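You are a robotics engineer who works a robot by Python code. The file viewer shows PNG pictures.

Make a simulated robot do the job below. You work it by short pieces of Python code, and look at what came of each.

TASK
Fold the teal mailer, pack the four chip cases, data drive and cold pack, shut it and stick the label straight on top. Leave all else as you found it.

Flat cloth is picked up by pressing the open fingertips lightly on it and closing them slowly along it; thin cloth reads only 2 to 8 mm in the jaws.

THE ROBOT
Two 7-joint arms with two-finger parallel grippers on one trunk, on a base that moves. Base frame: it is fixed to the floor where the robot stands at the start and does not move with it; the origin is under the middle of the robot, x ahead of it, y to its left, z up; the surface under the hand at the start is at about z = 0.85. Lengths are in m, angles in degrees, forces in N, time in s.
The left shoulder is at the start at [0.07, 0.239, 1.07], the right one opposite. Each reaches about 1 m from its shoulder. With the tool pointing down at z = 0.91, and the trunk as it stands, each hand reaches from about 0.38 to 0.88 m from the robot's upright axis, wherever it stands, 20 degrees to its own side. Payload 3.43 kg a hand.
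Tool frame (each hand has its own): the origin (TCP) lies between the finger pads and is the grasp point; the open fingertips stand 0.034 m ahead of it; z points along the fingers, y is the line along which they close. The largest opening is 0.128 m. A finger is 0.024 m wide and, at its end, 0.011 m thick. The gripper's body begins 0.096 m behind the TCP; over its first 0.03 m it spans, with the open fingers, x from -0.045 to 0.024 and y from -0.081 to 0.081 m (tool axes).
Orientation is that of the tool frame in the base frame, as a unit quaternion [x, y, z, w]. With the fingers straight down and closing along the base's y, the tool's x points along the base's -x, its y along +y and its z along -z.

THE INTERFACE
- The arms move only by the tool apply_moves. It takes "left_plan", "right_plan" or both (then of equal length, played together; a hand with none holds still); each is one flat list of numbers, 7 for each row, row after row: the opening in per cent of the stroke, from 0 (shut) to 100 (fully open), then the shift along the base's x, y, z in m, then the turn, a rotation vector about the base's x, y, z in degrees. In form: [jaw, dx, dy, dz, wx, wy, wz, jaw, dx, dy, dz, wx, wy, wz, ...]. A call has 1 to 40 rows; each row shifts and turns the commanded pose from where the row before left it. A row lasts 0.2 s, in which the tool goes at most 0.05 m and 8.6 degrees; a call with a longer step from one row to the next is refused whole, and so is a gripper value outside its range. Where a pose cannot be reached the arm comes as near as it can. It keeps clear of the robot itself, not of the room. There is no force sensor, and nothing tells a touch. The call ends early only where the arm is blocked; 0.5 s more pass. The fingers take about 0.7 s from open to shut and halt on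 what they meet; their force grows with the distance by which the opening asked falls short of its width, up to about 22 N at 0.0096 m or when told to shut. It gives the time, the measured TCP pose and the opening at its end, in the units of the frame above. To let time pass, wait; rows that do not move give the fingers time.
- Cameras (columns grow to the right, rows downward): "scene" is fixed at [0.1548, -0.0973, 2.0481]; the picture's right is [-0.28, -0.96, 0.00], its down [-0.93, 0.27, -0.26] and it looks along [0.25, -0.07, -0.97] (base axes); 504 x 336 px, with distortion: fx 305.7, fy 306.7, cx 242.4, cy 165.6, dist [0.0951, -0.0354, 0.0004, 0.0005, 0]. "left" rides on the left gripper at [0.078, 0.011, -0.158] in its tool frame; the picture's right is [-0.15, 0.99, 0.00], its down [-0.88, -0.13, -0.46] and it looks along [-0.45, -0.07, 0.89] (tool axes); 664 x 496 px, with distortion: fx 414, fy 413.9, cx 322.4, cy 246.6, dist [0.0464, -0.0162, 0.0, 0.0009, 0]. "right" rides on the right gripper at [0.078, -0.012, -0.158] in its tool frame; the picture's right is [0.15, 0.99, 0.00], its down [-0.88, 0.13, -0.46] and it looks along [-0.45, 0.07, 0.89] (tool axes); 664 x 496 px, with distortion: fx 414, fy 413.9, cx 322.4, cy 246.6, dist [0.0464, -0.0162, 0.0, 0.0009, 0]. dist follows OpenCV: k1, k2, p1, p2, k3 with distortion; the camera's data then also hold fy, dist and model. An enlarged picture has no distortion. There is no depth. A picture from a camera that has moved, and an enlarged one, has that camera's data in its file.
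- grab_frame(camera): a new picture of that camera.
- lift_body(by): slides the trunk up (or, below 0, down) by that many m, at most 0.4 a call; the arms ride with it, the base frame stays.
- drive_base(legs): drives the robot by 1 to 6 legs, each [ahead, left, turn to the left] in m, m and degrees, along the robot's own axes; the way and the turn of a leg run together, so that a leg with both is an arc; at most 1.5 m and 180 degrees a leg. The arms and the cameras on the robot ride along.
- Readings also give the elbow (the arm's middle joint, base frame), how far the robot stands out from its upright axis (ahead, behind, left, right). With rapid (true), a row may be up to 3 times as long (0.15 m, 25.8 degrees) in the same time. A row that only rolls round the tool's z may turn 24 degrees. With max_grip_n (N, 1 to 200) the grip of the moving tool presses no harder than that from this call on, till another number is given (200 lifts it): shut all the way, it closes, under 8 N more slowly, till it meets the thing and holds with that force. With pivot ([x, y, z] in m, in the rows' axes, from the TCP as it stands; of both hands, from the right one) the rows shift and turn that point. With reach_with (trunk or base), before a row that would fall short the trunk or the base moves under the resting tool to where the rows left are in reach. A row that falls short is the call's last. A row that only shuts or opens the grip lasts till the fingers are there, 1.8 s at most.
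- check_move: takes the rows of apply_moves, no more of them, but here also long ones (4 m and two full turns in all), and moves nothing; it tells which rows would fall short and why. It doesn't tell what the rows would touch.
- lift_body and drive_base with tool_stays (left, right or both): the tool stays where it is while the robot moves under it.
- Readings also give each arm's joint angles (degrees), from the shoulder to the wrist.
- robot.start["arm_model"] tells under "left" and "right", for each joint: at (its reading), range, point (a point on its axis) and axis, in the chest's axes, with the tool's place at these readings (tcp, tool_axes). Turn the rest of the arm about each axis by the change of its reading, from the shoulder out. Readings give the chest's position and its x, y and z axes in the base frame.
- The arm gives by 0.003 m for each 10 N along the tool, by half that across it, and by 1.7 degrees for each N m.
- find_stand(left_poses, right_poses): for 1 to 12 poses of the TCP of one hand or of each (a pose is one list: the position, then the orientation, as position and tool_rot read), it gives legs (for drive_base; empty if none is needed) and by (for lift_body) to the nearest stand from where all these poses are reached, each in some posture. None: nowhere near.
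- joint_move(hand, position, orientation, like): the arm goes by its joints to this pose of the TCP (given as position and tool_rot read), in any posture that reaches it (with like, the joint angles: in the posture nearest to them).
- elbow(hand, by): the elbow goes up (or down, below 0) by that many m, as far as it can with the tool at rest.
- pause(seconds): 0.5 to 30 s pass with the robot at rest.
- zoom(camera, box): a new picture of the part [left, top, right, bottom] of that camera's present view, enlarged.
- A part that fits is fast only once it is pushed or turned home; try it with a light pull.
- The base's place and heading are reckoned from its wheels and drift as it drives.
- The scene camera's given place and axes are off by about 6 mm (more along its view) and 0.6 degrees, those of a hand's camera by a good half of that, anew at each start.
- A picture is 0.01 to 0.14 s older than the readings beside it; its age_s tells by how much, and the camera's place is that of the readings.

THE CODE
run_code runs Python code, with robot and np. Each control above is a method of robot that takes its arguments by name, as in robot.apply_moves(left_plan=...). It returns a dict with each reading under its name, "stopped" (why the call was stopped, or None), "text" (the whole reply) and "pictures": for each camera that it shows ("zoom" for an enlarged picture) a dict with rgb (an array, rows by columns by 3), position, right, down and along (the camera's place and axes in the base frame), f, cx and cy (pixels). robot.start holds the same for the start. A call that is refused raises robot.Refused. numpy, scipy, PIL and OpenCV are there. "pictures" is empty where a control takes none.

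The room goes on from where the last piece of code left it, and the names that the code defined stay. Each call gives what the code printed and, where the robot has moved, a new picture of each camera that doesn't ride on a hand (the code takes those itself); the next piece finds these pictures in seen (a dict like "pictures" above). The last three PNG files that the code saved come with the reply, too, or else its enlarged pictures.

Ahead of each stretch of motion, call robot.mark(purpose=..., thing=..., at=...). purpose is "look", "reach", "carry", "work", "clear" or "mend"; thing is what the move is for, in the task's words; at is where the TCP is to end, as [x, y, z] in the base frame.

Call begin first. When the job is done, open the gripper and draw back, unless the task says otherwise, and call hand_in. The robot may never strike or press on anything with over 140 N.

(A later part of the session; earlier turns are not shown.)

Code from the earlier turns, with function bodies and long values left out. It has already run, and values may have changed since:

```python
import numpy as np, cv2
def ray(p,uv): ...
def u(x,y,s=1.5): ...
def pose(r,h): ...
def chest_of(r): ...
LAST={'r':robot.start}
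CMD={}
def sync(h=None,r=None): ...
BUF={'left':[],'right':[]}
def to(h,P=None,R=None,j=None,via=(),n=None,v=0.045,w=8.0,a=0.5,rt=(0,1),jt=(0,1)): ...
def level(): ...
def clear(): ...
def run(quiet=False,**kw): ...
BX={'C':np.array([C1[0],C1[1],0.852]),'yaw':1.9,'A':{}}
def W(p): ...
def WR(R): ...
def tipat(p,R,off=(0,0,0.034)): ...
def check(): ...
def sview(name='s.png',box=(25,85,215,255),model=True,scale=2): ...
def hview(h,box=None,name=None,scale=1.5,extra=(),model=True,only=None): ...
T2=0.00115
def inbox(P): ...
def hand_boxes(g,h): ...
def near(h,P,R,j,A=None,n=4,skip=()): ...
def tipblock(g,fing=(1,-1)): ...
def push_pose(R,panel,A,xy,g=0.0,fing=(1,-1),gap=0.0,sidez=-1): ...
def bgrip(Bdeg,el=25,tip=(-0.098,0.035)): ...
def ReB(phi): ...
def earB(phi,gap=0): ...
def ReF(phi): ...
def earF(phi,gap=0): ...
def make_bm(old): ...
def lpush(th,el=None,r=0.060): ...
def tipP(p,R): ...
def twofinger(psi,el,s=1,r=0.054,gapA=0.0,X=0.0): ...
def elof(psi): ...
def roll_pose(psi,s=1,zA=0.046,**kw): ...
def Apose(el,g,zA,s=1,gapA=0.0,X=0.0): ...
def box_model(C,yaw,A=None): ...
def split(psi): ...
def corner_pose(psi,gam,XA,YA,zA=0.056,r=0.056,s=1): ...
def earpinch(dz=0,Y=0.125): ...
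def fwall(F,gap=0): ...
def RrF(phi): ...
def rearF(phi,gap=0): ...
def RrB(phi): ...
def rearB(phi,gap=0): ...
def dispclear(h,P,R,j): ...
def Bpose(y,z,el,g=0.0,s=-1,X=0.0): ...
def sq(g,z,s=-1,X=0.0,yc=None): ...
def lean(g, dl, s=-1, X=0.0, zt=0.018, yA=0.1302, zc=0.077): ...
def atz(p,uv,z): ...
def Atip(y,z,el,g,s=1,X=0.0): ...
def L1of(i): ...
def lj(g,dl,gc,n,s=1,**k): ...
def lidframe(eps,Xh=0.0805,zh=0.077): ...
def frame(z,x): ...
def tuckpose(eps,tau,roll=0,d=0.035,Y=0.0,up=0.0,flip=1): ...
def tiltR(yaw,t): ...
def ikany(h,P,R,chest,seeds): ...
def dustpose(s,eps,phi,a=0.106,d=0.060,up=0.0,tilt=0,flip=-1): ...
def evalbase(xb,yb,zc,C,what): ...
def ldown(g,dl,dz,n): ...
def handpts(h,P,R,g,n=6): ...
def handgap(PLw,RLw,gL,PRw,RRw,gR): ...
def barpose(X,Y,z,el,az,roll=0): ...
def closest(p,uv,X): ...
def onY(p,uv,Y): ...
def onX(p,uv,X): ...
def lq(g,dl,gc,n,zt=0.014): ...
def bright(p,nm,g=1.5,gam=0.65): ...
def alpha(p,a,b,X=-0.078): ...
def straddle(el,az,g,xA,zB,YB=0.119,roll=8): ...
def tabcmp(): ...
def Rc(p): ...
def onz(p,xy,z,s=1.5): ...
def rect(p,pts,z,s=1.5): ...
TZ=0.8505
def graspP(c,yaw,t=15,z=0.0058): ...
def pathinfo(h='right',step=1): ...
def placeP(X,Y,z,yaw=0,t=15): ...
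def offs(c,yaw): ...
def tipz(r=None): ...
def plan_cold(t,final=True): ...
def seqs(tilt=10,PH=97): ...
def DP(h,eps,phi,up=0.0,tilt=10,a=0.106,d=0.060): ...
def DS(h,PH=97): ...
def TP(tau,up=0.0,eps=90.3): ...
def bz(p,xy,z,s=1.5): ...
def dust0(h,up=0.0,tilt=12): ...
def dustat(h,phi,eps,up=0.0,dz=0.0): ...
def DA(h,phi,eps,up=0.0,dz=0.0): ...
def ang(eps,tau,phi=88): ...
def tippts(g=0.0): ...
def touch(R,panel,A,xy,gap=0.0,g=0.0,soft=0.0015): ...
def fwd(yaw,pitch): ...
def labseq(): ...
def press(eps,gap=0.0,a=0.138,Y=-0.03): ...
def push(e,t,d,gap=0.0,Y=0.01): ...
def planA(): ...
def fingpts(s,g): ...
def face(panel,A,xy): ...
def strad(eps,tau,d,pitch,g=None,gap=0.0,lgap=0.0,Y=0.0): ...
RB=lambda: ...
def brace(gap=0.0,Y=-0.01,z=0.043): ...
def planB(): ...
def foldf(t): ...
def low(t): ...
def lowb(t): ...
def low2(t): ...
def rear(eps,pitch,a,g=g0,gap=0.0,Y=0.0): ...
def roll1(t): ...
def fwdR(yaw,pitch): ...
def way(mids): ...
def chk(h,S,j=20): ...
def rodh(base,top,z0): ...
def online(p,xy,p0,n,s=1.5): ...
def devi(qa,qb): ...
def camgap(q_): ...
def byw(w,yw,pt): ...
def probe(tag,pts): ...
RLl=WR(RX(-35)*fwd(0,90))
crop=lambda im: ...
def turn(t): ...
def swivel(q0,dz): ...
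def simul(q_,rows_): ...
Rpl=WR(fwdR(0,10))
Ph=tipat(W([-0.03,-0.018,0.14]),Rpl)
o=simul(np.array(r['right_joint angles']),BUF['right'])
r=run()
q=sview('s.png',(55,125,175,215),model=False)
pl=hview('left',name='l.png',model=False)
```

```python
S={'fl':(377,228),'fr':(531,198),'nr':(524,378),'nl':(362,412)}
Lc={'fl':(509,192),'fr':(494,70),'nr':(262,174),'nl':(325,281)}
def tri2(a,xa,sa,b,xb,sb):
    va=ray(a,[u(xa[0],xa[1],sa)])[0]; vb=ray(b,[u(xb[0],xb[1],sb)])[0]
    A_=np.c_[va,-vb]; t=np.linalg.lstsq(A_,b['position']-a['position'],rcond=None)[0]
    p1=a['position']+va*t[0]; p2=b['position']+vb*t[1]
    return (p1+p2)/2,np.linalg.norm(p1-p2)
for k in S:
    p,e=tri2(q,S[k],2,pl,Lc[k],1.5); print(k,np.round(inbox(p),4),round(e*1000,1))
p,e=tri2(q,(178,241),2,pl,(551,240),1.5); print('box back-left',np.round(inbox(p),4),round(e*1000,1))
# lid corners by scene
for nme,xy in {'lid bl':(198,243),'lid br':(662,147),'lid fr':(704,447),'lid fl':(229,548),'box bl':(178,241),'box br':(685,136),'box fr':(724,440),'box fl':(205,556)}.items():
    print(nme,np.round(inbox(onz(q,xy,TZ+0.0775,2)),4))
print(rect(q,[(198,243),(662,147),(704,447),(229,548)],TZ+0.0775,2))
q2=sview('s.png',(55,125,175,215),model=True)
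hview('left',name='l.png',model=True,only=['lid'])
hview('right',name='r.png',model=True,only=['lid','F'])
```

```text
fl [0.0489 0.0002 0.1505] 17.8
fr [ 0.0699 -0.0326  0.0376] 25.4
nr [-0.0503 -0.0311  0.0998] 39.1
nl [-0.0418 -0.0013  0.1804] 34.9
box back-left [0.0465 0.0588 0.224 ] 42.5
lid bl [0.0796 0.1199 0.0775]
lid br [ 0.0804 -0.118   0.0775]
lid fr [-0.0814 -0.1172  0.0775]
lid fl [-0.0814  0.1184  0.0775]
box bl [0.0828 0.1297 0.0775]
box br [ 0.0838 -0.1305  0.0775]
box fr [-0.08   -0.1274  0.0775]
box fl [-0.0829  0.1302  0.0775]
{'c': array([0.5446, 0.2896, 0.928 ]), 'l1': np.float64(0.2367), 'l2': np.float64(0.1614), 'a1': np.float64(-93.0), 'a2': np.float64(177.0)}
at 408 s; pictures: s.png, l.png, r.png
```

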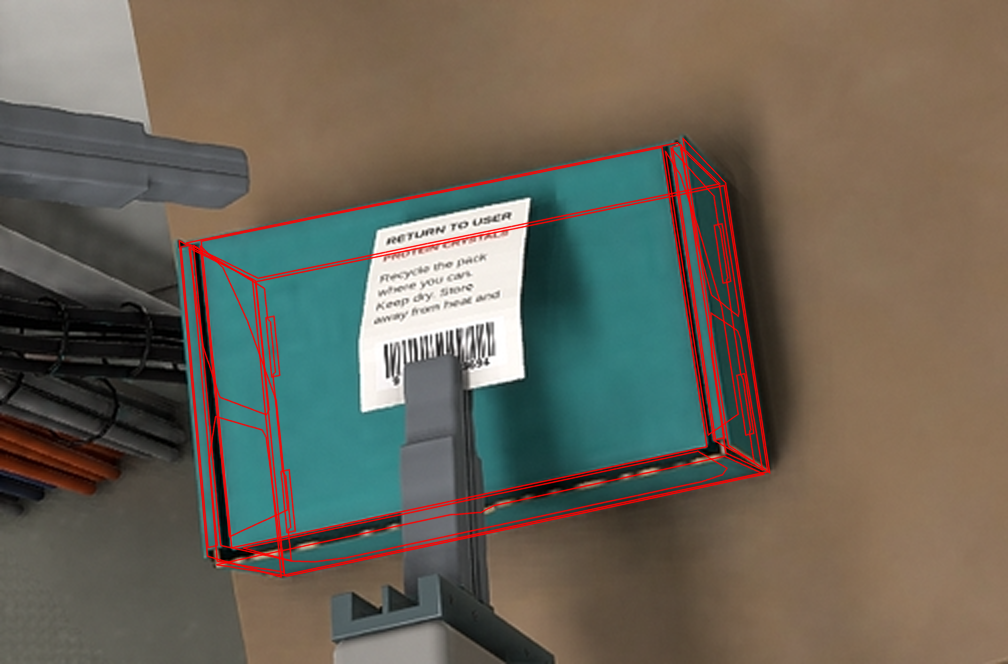

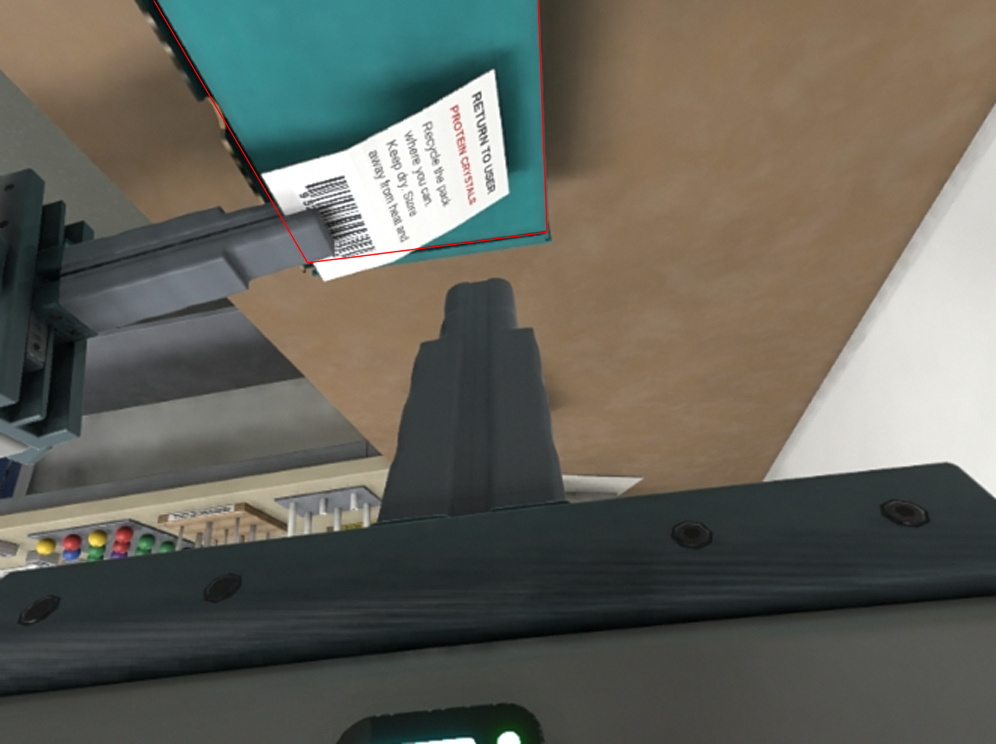

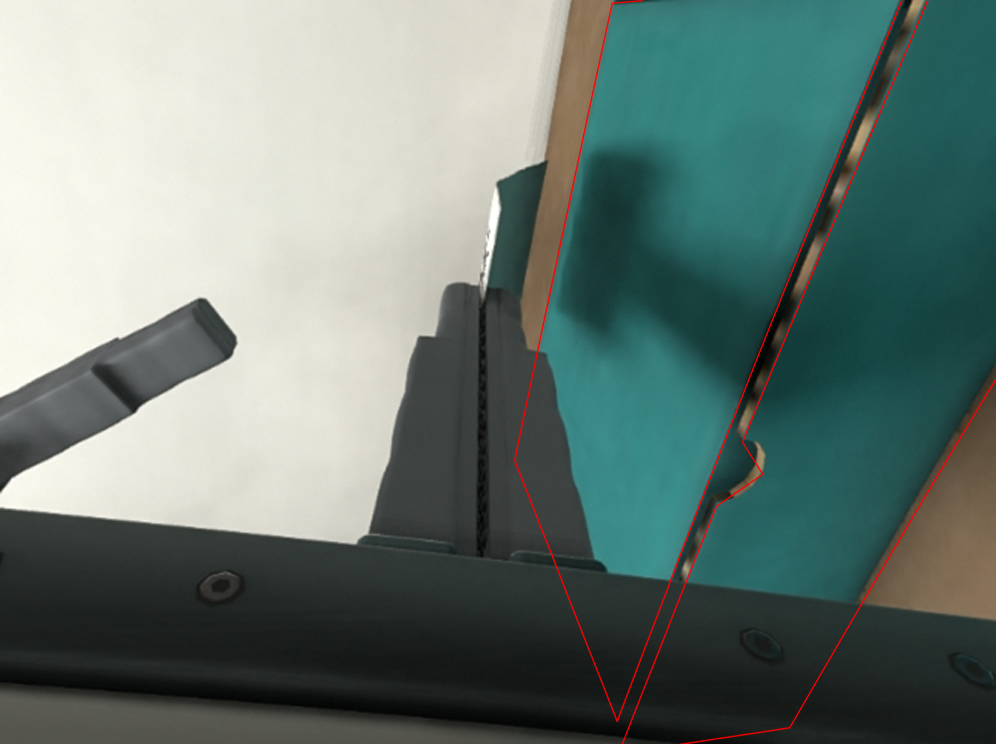

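```python
Lc={'fr':(509,192),'fl':(494,70),'nl':(262,174),'nr':(325,281)}
LP={}
for k in S:
    p,e=tri2(q,S[k],2,pl,Lc[k],1.5); LP[k]=inbox(p); print(k,np.round(inbox(p),4),round(e*1000,1))
p,e=tri2(q,(685,136),2,pl,(551,240),1.5); print('box back-right',np.round(inbox(p),4),round(e*1000,1))
print('far edge yaw',np.degrees(np.arctan2(-(LP['fl']-LP['fr'])[0],(LP['fl']-LP['fr'])[1])),'near',np.degrees(np.arctan2(-(LP['nl']-LP['nr'])[0],(LP['nl']-LP['nr'])[1])))
ax=(LP['fl']+LP['fr']-LP['nl']-LP['nr'])/2; print('axis yaw',np.degrees(np.arctan2(ax[1],ax[0])),ax)
P,R=pose(LAST['r'],'right'); print('tip',np.round(inbox(P+R.apply([0,0,0.034])),4))
pz=hview('left',(150,20,380,200),name='l.png',model=False)
sview('s.png',(88,146,132,186),model=False)
```

```text
fl [0.0578 0.0204 0.1026] 1.0
fr [ 0.0583 -0.0559  0.1   ] 0.3
nr [-0.0456 -0.0563  0.1431] 2.4
nl [-0.046   0.0198  0.1439] 2.3
box back-right [ 0.0837 -0.13    0.0759] 1.3
far edge yaw 0.41389737874652877 near 0.2959614393829556
axis yaw 0.26486990449736886 [ 0.1038  0.0005 -0.0422]
tip [-0.0309 -0.017   0.14  ]
at 408 s; pictures: l.png, s.png
```

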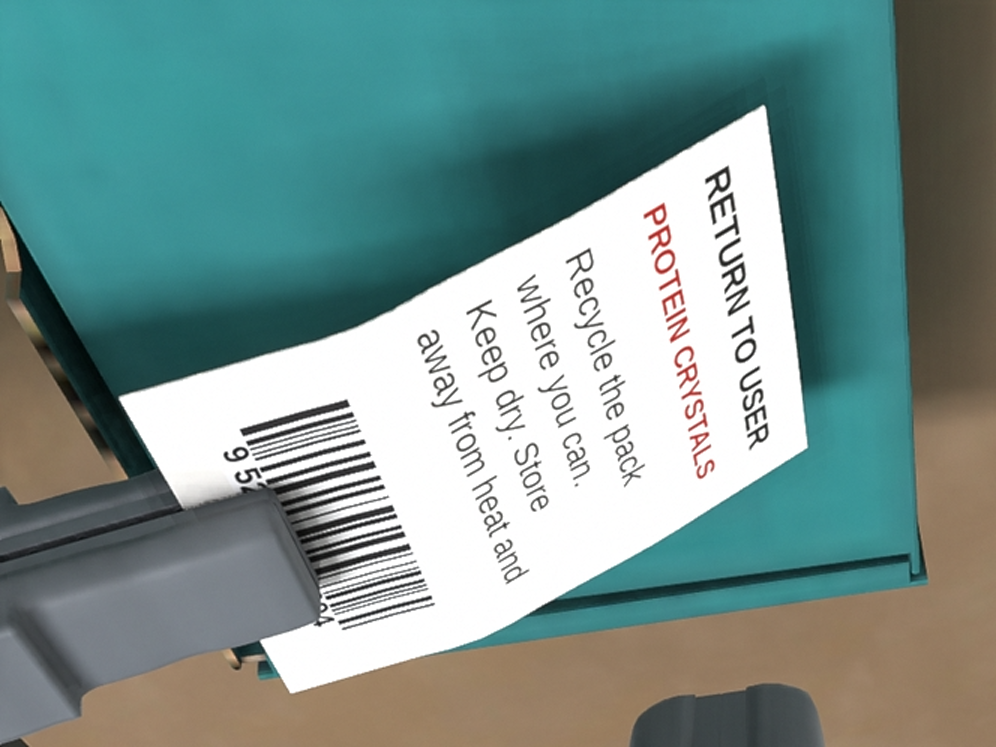

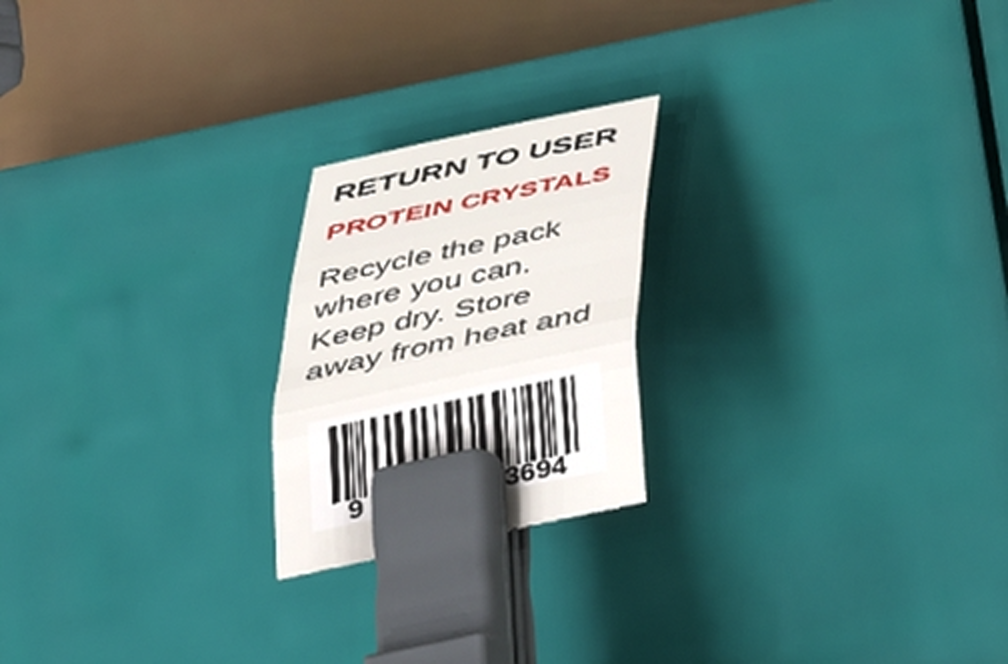

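```python
Rpl=WR(fwdR(-0.2,10))
YL=-0.0193
def tipR(h):
    ch=np.interp(h,[0.010,0.0358],[0.0761,0.0753])
    Xj=0.0575-np.sqrt(ch**2-h**2)
    return np.array([Xj-0.0226+0.0009,YL,0.0775+h+0.0032])
for h_ in(0.0358,0.025,0.016,0.0105): 
    t_=tipR(h_); print(np.round(t_,4),near('right',tipat(W(t_),Rpl),Rpl,0))
print(box_model.T['lid'])
for X in(0.0575,0.04,0,-0.04):
    # flat coordinate of the lid for box X
    M=box_model.T['lid']; f=np.linalg.inv(M)@np.r_[W([X,-0.02,0.077]),1]; p,n=face('lid',{},f[:2]); print(X,np.round(f[:3],4),np.round(inbox(p),4),np.round(n,3))
def lidxy(X,Y):
    box_model(BX['C'],BX['yaw'],BX['A']); return (np.linalg.inv(box_model.T['lid'])@np.r_[W([X,Y,0.077]),1])[:2]
Pp=touch(RLl,'lid',{},lidxy(0.04,-0.019),0.0); print(np.round(inbox(Pp),4),np.round(inbox(Pp+RLl.apply([0,0,0.034])),4))
print(near('left',Pp,RLl,0))
print(handgap(Pp,RLl,0,tipat(W(tipR(0.0105)),Rpl),Rpl,0))
print('T2',T2)
```

```text
[-0.0304 -0.0193  0.1165] [(28.6, ('lid', 'finger+1')), (30.7, ('F', 'finger+1')), (31.2, ('tuck', 'finger+1')), (38.8, ('lid', 'finger-1'))]
[-0.0356 -0.0193  0.1057] [(17.9, ('lid', 'finger+1')), (19.2, ('F', 'finger+1')), (20.3, ('tuck', 'finger+1')), (28.1, ('lid', 'finger-1'))]
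[-0.0384 -0.0193  0.0967] [(8.8, ('lid', 'finger+1')), (9.9, ('F', 'finger+1')), (12.1, ('tuck', 'finger+1')), (19.2, ('lid', 'finger-1'))]
[-0.0396 -0.0193  0.0912] [(3.6, ('lid', 'finger+1')), (4.4, ('F', 'finger+1')), (8.0, ('tuck', 'finger+1')), (13.7, ('lid', 'finger-1'))]
[[-0.9984  0.0541  0.0157  0.7831]
 [ 0.0541  0.9985 -0.0008  0.2759]
 [-0.0157  0.     -0.9999  0.9313]
 [ 0.      0.      0.      1.    ]]
0.0575 [ 0.1806 -0.02    0.0009] [ 0.0575 -0.02    0.0779] [-0.016  0.001  1.   ]
0.04 [ 0.1981 -0.02    0.0006] [ 0.04   -0.02    0.0776] [-0.016  0.001  1.   ]
0 [ 0.2381 -0.02    0.    ] [-0.    -0.02   0.077] [-0.016  0.001  1.   ]
-0.04 [ 0.2781 -0.02   -0.0006] [-0.04   -0.02    0.0764] [-0.016  0.001  1.   ]
[ 0.0394 -0.0098  0.1125] [ 0.0394 -0.0293  0.0846]
[(-0.0, ('lid', 'finger+1')), (0.1, ('lid', 'finger-1')), (30.3, ('B', 'finger+1')), (40.8, ('B', 'finger-1'))]
(0.062, 'finger-1')
T2 0.00115
at 408 s; pictures: none, as the robot has not moved
```

```python
Pend=tipat(W(tipR(0.0105)),Rpl)
robot.mark(purpose='carry',thing='label',at=[float(x) for x in Pend])
clear()
seq=[np.array([-0.030,-0.0185,0.134]),np.array([-0.0302,-0.019,0.124])]+[tipR(h_) for h_ in(0.0358,0.030,0.024,0.018,0.013,0.0105)]
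for t_ in seq: BUF['right'].append((tipat(W(t_),Rpl),Rpl,0))
Phl=Pp+np.array([0,0,0.022])
to('left',Phl,RLl,0,via=[Phl+np.array([0,0,0.08])],n=9)
level()
print([handgap(a[0],a[1],0,b[0],b[1],0)[0] for a,b in zip(BUF['left'],BUF['right'])])
assert check()
r=run()
q=sview('s.png',(75,140,145,195),model=False)
pl=hview('left',name='l.png',model=False)
pr=hview('right',(250,60,520,270),name='r.png',model=False)
```

```text
[0.102, 0.098, 0.092, 0.085, 0.079, 0.074, 0.07, 0.067, 0.067]
9 rows; every row is in reach
left pos [0.583  0.2809 0.9851] err mm [-1.1  4.   0.1] rot err [-0.1 -0.1  0.1] open 0.0 q [82.4, -11.2, -104.7, 53.0, 114.5, -45.4, -40.4] elb [0.4149, 0.698, 1.2681]
right pos [0.4713 0.2739 0.9491] err mm [-0.   0.3  1.5] rot err [-0.1  0.2  0.3] open 0.0004 q [-8.8, 41.3, -31.4, 126.9, -45.1, -50.7, -13.8] elb [-0.0093, 0.0577, 0.998]
t 411.2 stopped None
at 411 s; pictures: scene, s.png, l.png, r.png
```

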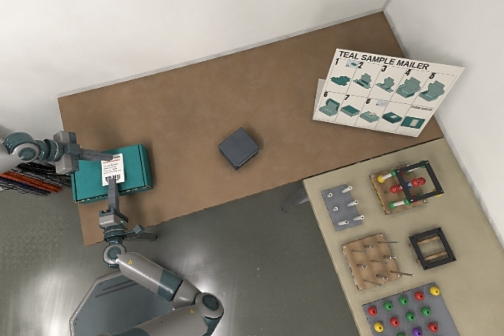

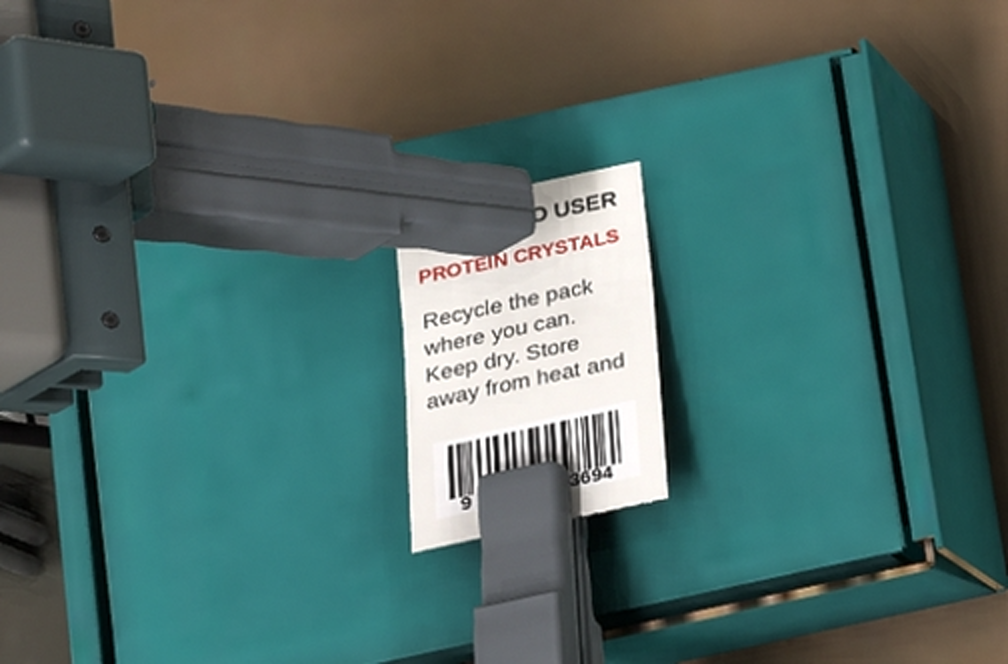

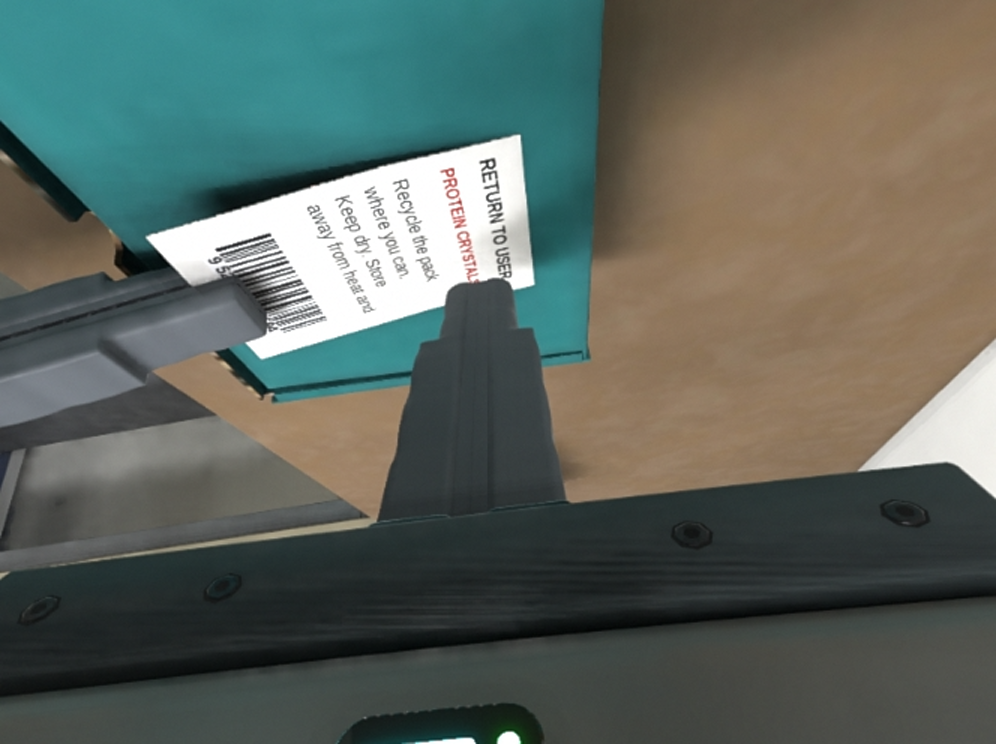

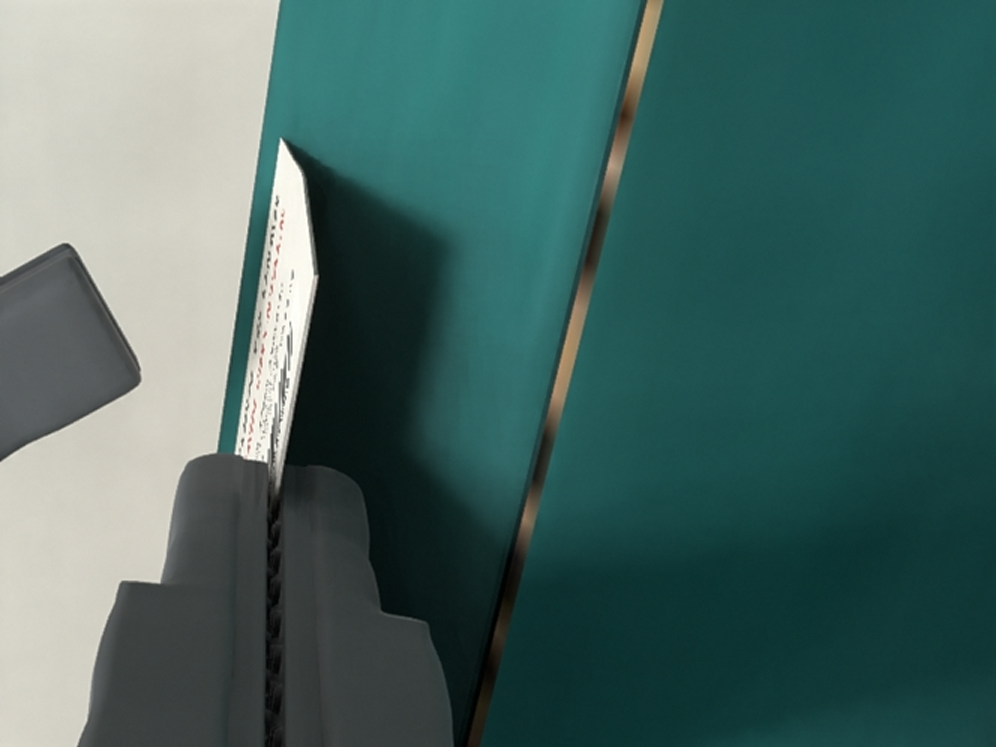

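```python
S={'fr':(639,162),'nr':(667,498),'nl':(412,552)}
Lc={'fr':(534,286),'nl':(146,236),'nr':(261,358)}
for k in S:
    p,e=tri2(q,S[k],2,pl,Lc[k],1.5); LP[k]=inbox(p); print(k,np.round(inbox(p),4),round(e*1000,1))
for k,xy in {'fl':(520,135),'fr':(534,286)}.items(): print('L',k,np.round(inbox(onz(pl,xy,BX['C'][2]+0.0785,1.5)),4))
print('S fr',np.round(inbox(onz(q,S['fr'],BX['C'][2]+0.0785,2)),4))
for k,xy in {'back1':(604,2),'back2':(588,345),'box br':(590,358),'lid br':(583,352),'lid fr':(272,391)}.items(): print('L',k,np.round(inbox(onz(pl,xy,BX['C'][2]+0.0778,1.5)),4))
for k,xy in {'back1':(400,142),'lid br':(832,58),'lid fr':(901,553)}.items(): print('S',k,np.round(inbox(onz(q,xy,BX['C'][2]+0.0778,2)),4))
```

```text
fr [ 0.0583 -0.0552  0.0773] 1.7
nr [-0.0541 -0.0556  0.093 ] 0.3
nl [-0.0543  0.0204  0.0943] 1.0
L fl [0.0568 0.022  0.0785]
L fr [ 0.0575 -0.053   0.0785]
S fr [ 0.0588 -0.0556  0.0785]
L back1 [0.0791 0.0561 0.0778]
L back2 [ 0.0806 -0.1074  0.0778]
L box br [ 0.0819 -0.1205  0.0778]
L lid br [ 0.0784 -0.1135  0.0778]
L lid fr [-0.0747 -0.1115  0.0778]
S back1 [0.0816 0.0167 0.0778]
S lid br [ 0.0803 -0.1189  0.0778]
S lid fr [-0.0823 -0.1179  0.0778]
at 411 s; pictures: none, as the robot has not moved
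```

```python
Ppr=Pp+np.array([0,0,-0.0025])
robot.mark(purpose='work',thing='label',at=[float(x) for x in Ppr])
clear()
for dz in(0.014,0.007,0.003,0.0,-0.0025,-0.0025): BUF['left'].append((Pp+np.array([0,0,dz]),RLl,0))
assert check()
r=run()
pl=hview('left',name='l.png',model=True,only=['lid'])
pr=hview('right',(250,60,520,270),name='r.png',model=False)
q=sview('s.png',(75,140,145,195),model=False)
```

```text
6 rows; every row is in reach
left pos [0.5829 0.2813 0.9618] err mm [-1.2  4.4  1.3] rot err [-0.2 -0.   0.1] open 0.0 q [81.0, -11.9, -106.5, 51.3, 116.1, -44.0, -42.6] elb [0.4119, 0.6906, 1.2546]
right pos [0.4713 0.274  0.9492] err mm [-0.   0.4  1.6] rot err [-0.1  0.2  0.3] open 0.0004 q [-8.6, 41.5, -31.4, 127.3, -44.6, -51.0, -14.1] elb [-0.0099, 0.0562, 0.9951]
t 412.6 stopped None
at 413 s; pictures: scene, l.png, r.png, s.png
```

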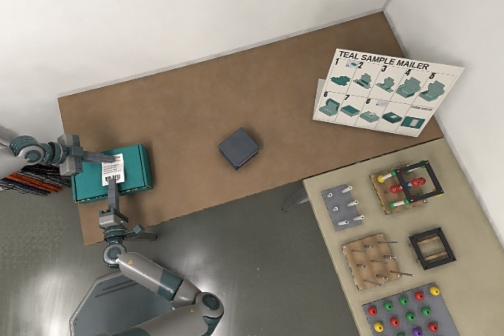

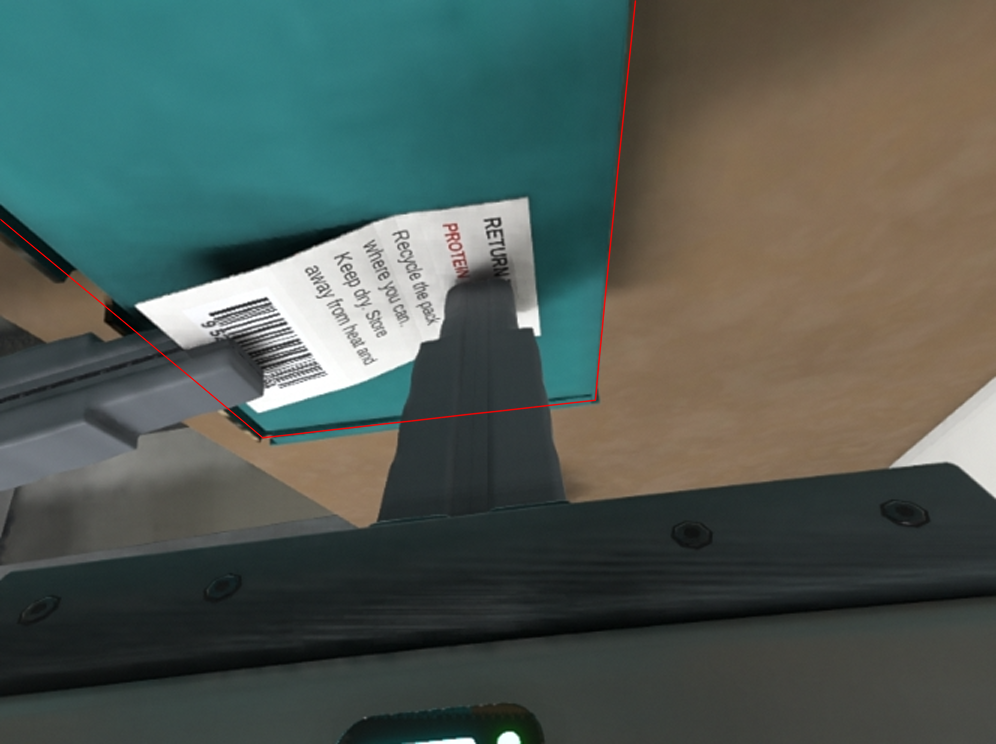

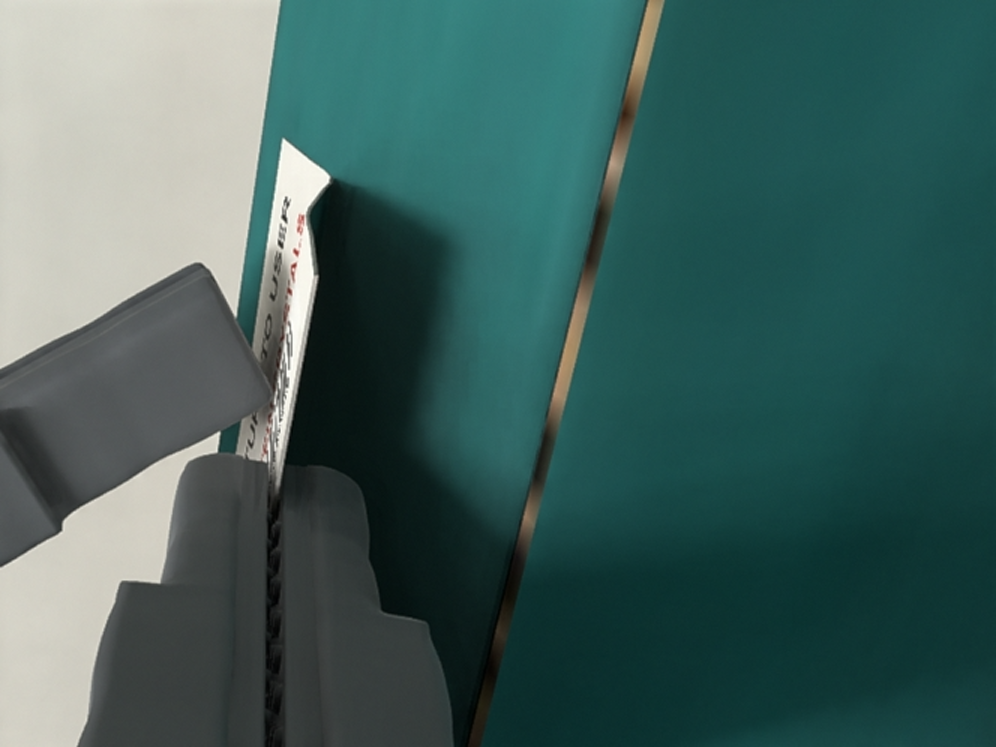

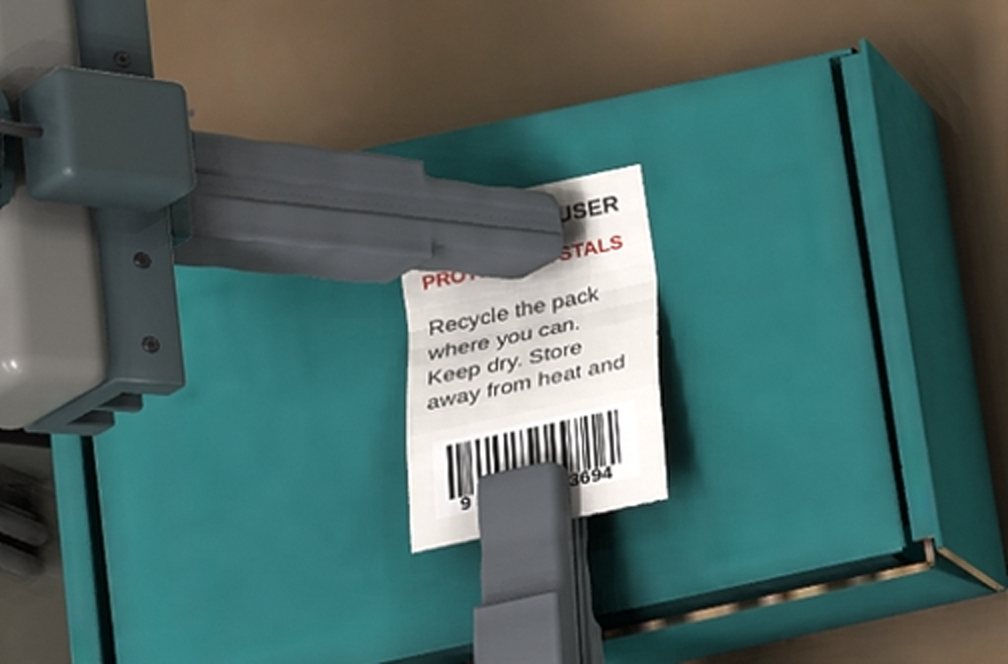

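```python
Pout=tipat(W([-0.085,YL,0.103]),Rpl)
robot.mark(purpose='clear',thing='label',at=[float(x) for x in Pout])
clear()
P0=CMD['right'][0]
BUF['right']+=[(P0+[0,0,0.001],Rpl,4.5),(P0+[0,0,0.001],Rpl,4.5)]
BUF['left']+=[(Pp+np.array([0,0,-0.004]),RLl,0)]*2
print(near('right',P0+[0,0,0.0025],Rpl,4.5))
r=run()
if r['right_opening']>0.004:
    to('right',Pout,Rpl,4.5,n=5)
    assert check()
    r=run()
pl=hview('left',name='l.png',model=False)
pr=hview('right',(200,30,560,300),name='r.png',model=False)
q=sview('s.png',(75,140,145,195),model=False)
```

```text
[(3.4, ('lid', 'finger+1')), (4.1, ('F', 'finger+1')), (8.0, ('tuck', 'finger+1')), (19.0, ('lid', 'finger-1'))]
left pos [0.5829 0.2814 0.9616] err mm [-1.2  4.5  2.6] rot err [-0.3 -0.1  0.2] open 0.0 q [80.8, -11.8, -106.3, 51.0, 116.2, -44.0, -43.0] elb [0.4143, 0.694, 1.2551]
right pos [0.472  0.2745 0.9494] err mm [0.7 0.9 0.8] rot err [-0.  -0.2  0.4] open 0.0066 q [-8.9, 41.4, -31.2, 127.1, -45.3, -50.6, -13.7] elb [-0.0102, 0.057, 0.9978]
t 413.3 stopped None
5 rows; every row is in reach
left pos [0.5829 0.2814 0.9616] err mm [-1.2  4.5  2.6] rot err [-0.3 -0.1  0.2] open 0.0 q [80.6, -11.8, -106.2, 50.8, 116.2, -44.1, -43.2] elb [0.4143, 0.694, 1.2551]
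right pos [0.4247 0.2789 0.9605] err mm [-1.3  2.8  1.1] rot err [-0.1 -0.2  0.4] open 0.0066 q [-14.9, 42.8, -31.2, 132.9, -49.2, -53.1, -12.8] elb [-0.0461, 0.0466, 1.0079]
t 414.8 stopped None
at 415 s; pictures: scene, l.png, r.png, s.png
```

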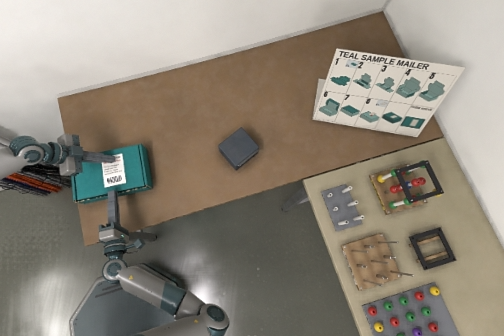

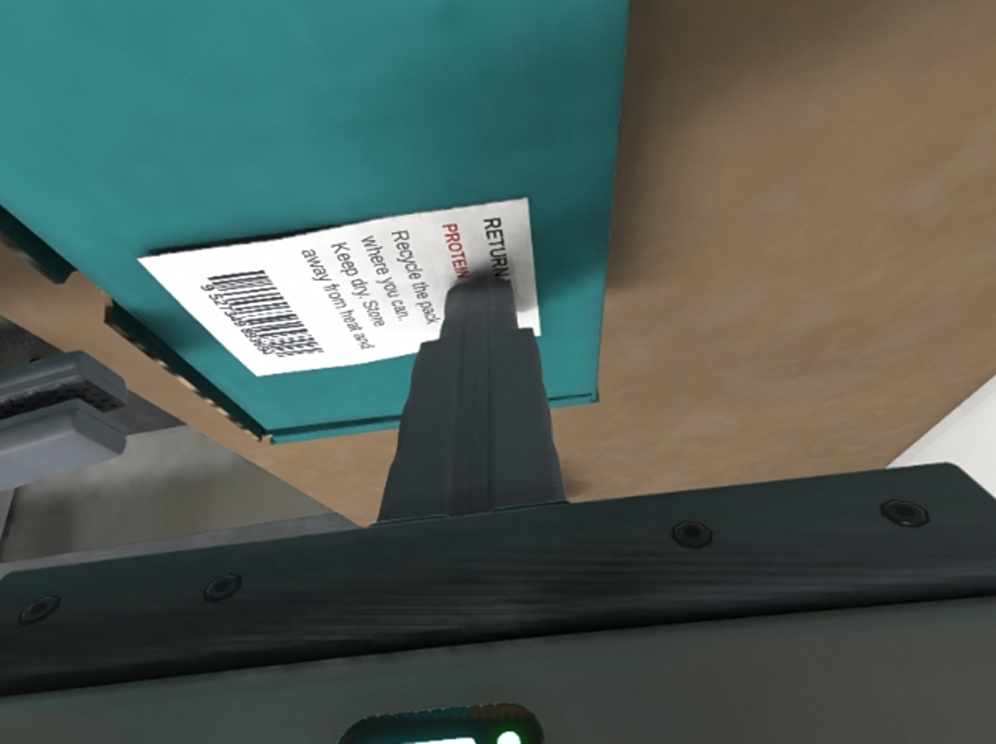

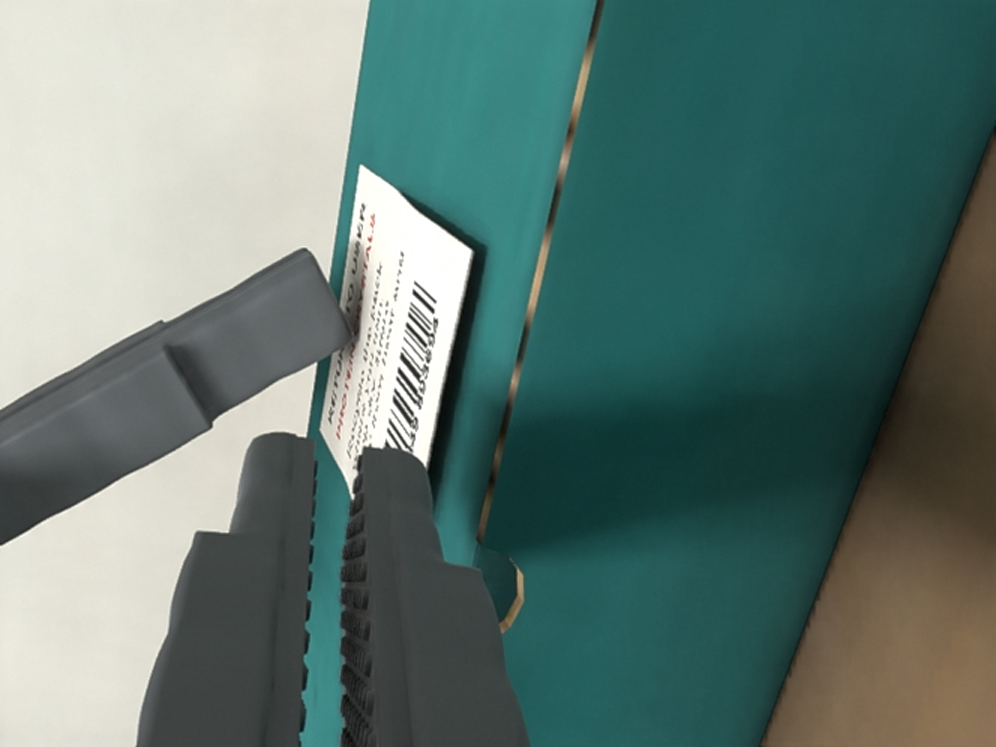

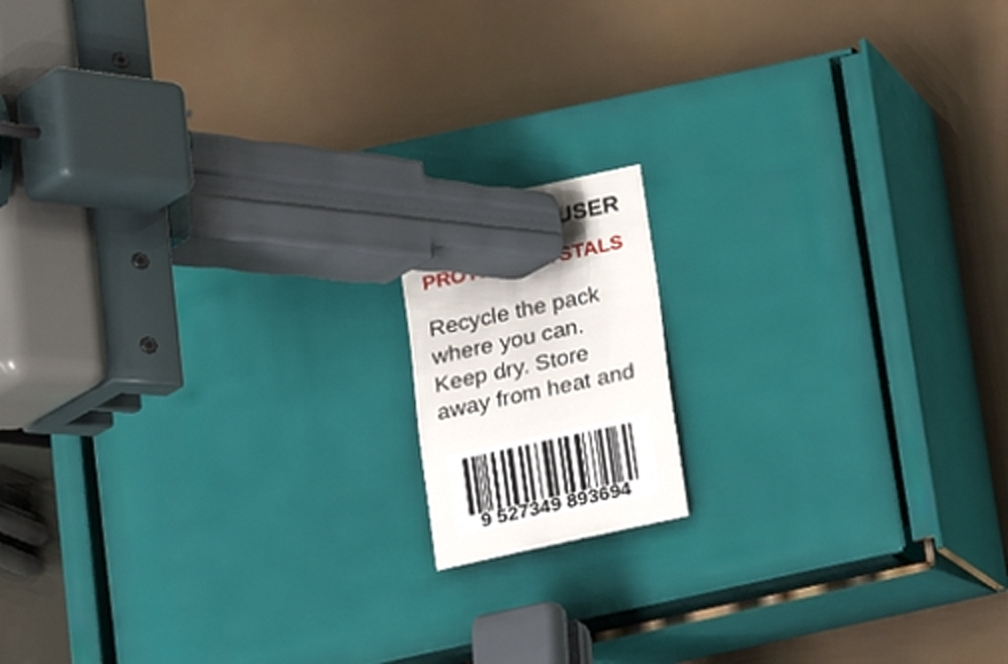

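```python
Pm=touch(RLl,'lid',{},lidxy(0.001,-0.021),0.0); Pn=touch(RLl,'lid',{},lidxy(-0.038,-0.021),0.0)
print(handgap(Pn,RLl,0,CMD['right'][0],Rpl,0.0066))
robot.mark(purpose='work',thing='label',at=[float(x) for x in Pm+[0,0,-0.004]])
clear()
def dab(A,B,depth=-0.004,up=0.012):
    z=np.array([0,0,1.])
    return [A+z*0.004,A*0.85+B*0.15+z*up,A*0.5+B*0.5+z*(up+0.002),A*0.15+B*0.85+z*up,B+z*0.007,B+z*0.002,B+z*(depth/2),B+z*depth,B+z*depth]
for P_ in dab(Pp,Pm): BUF['left'].append((P_,RLl,0))
assert check()
r=run()
pl=hview('left',name='l.png',model=False)
pr=hview('right',(200,30,560,300),name='r.png',model=False)
```

```text
(0.026, 'finger-1')
9 rows; every row is in reach
left pos [0.5444 0.2795 0.9603] err mm [-0.6  2.5  2. ] rot err [-0.3 -0.3  0.1] open 0.0 q [83.9, -9.5, -110.9, 63.1, 112.6, -37.4, -32.4] elb [0.4203, 0.7095, 1.2711]
right pos [0.4249 0.279  0.9608] err mm [-1.1  2.9  1.4] rot err [-0.1 -0.1  0.4] open 0.0066 q [-14.9, 42.9, -31.2, 133.2, -49.1, -53.4, -13.1] elb [-0.0421, 0.0465, 1.0052]
t 416.7 stopped None
at 417 s; pictures: scene, l.png, r.png
```

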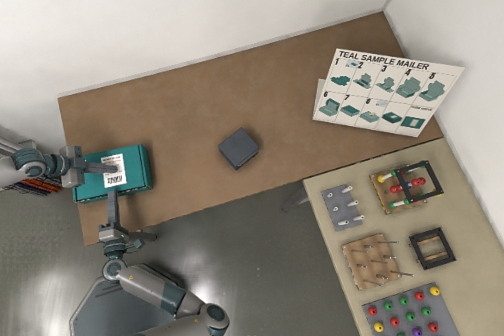

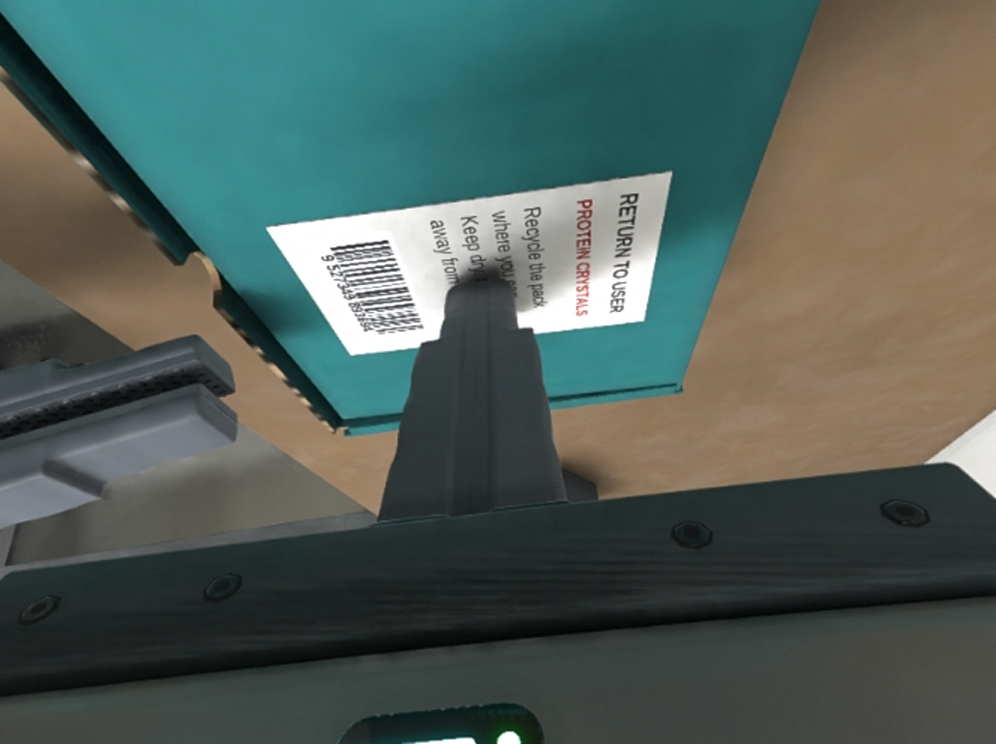

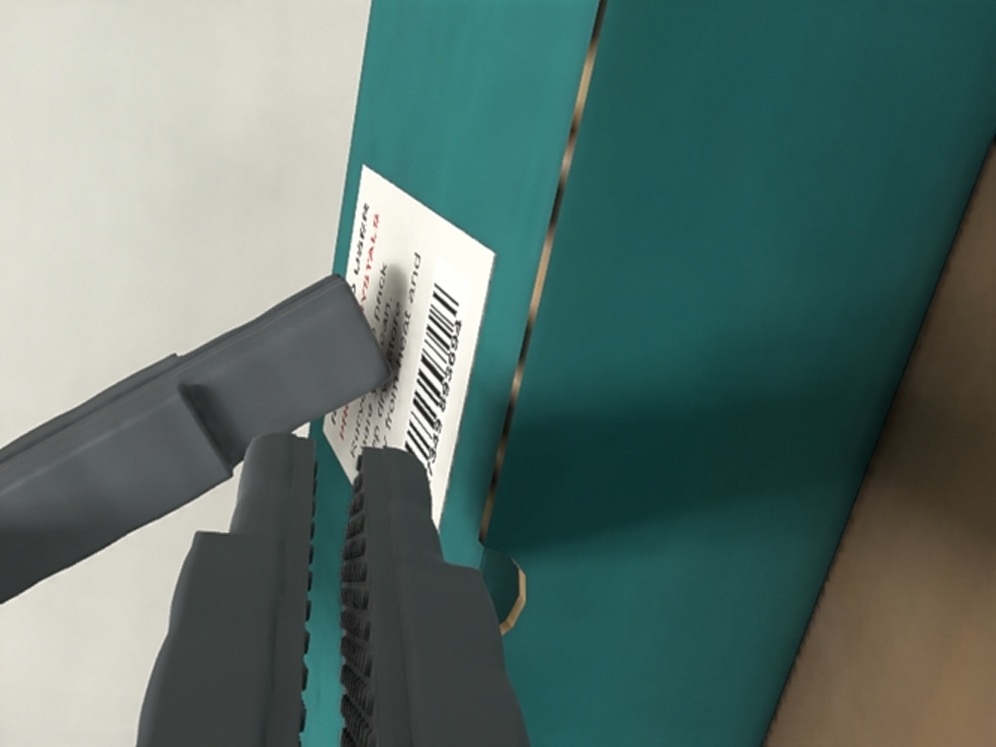

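```python
robot.mark(purpose='work',thing='label',at=[float(x) for x in Pn+[0,0,-0.0045]])
clear()
for P_ in dab(Pm,Pn,-0.0045): BUF['left'].append((P_,RLl,0))
assert check()
r=run()
pl=hview('left',name='l.png',model=False)
pr=hview('right',name='r.png',model=False)
q=sview('s.png',(55,125,175,215),model=False)
```

```text
9 rows; every row is in reach
left pos [0.5072 0.2824 0.9599] err mm [1.1 3.3 2.7] rot err [-0.2 -0.1  0.1] open 0.0 q [87.0, -8.6, -115.0, 72.4, 108.4, -31.9, -22.4] elb [0.4249, 0.7179, 1.2924]
right pos [0.4252 0.2789 0.9605] err mm [-0.8  2.8  1.1] rot err [-0.1 -0.2  0.4] open 0.0066 q [-14.9, 42.9, -31.2, 133.2, -49.1, -53.3, -13.0] elb [-0.0439, 0.046, 1.0069]
t 418.7 stopped None
at 419 s; pictures: scene, l.png, r.png, s.png
```

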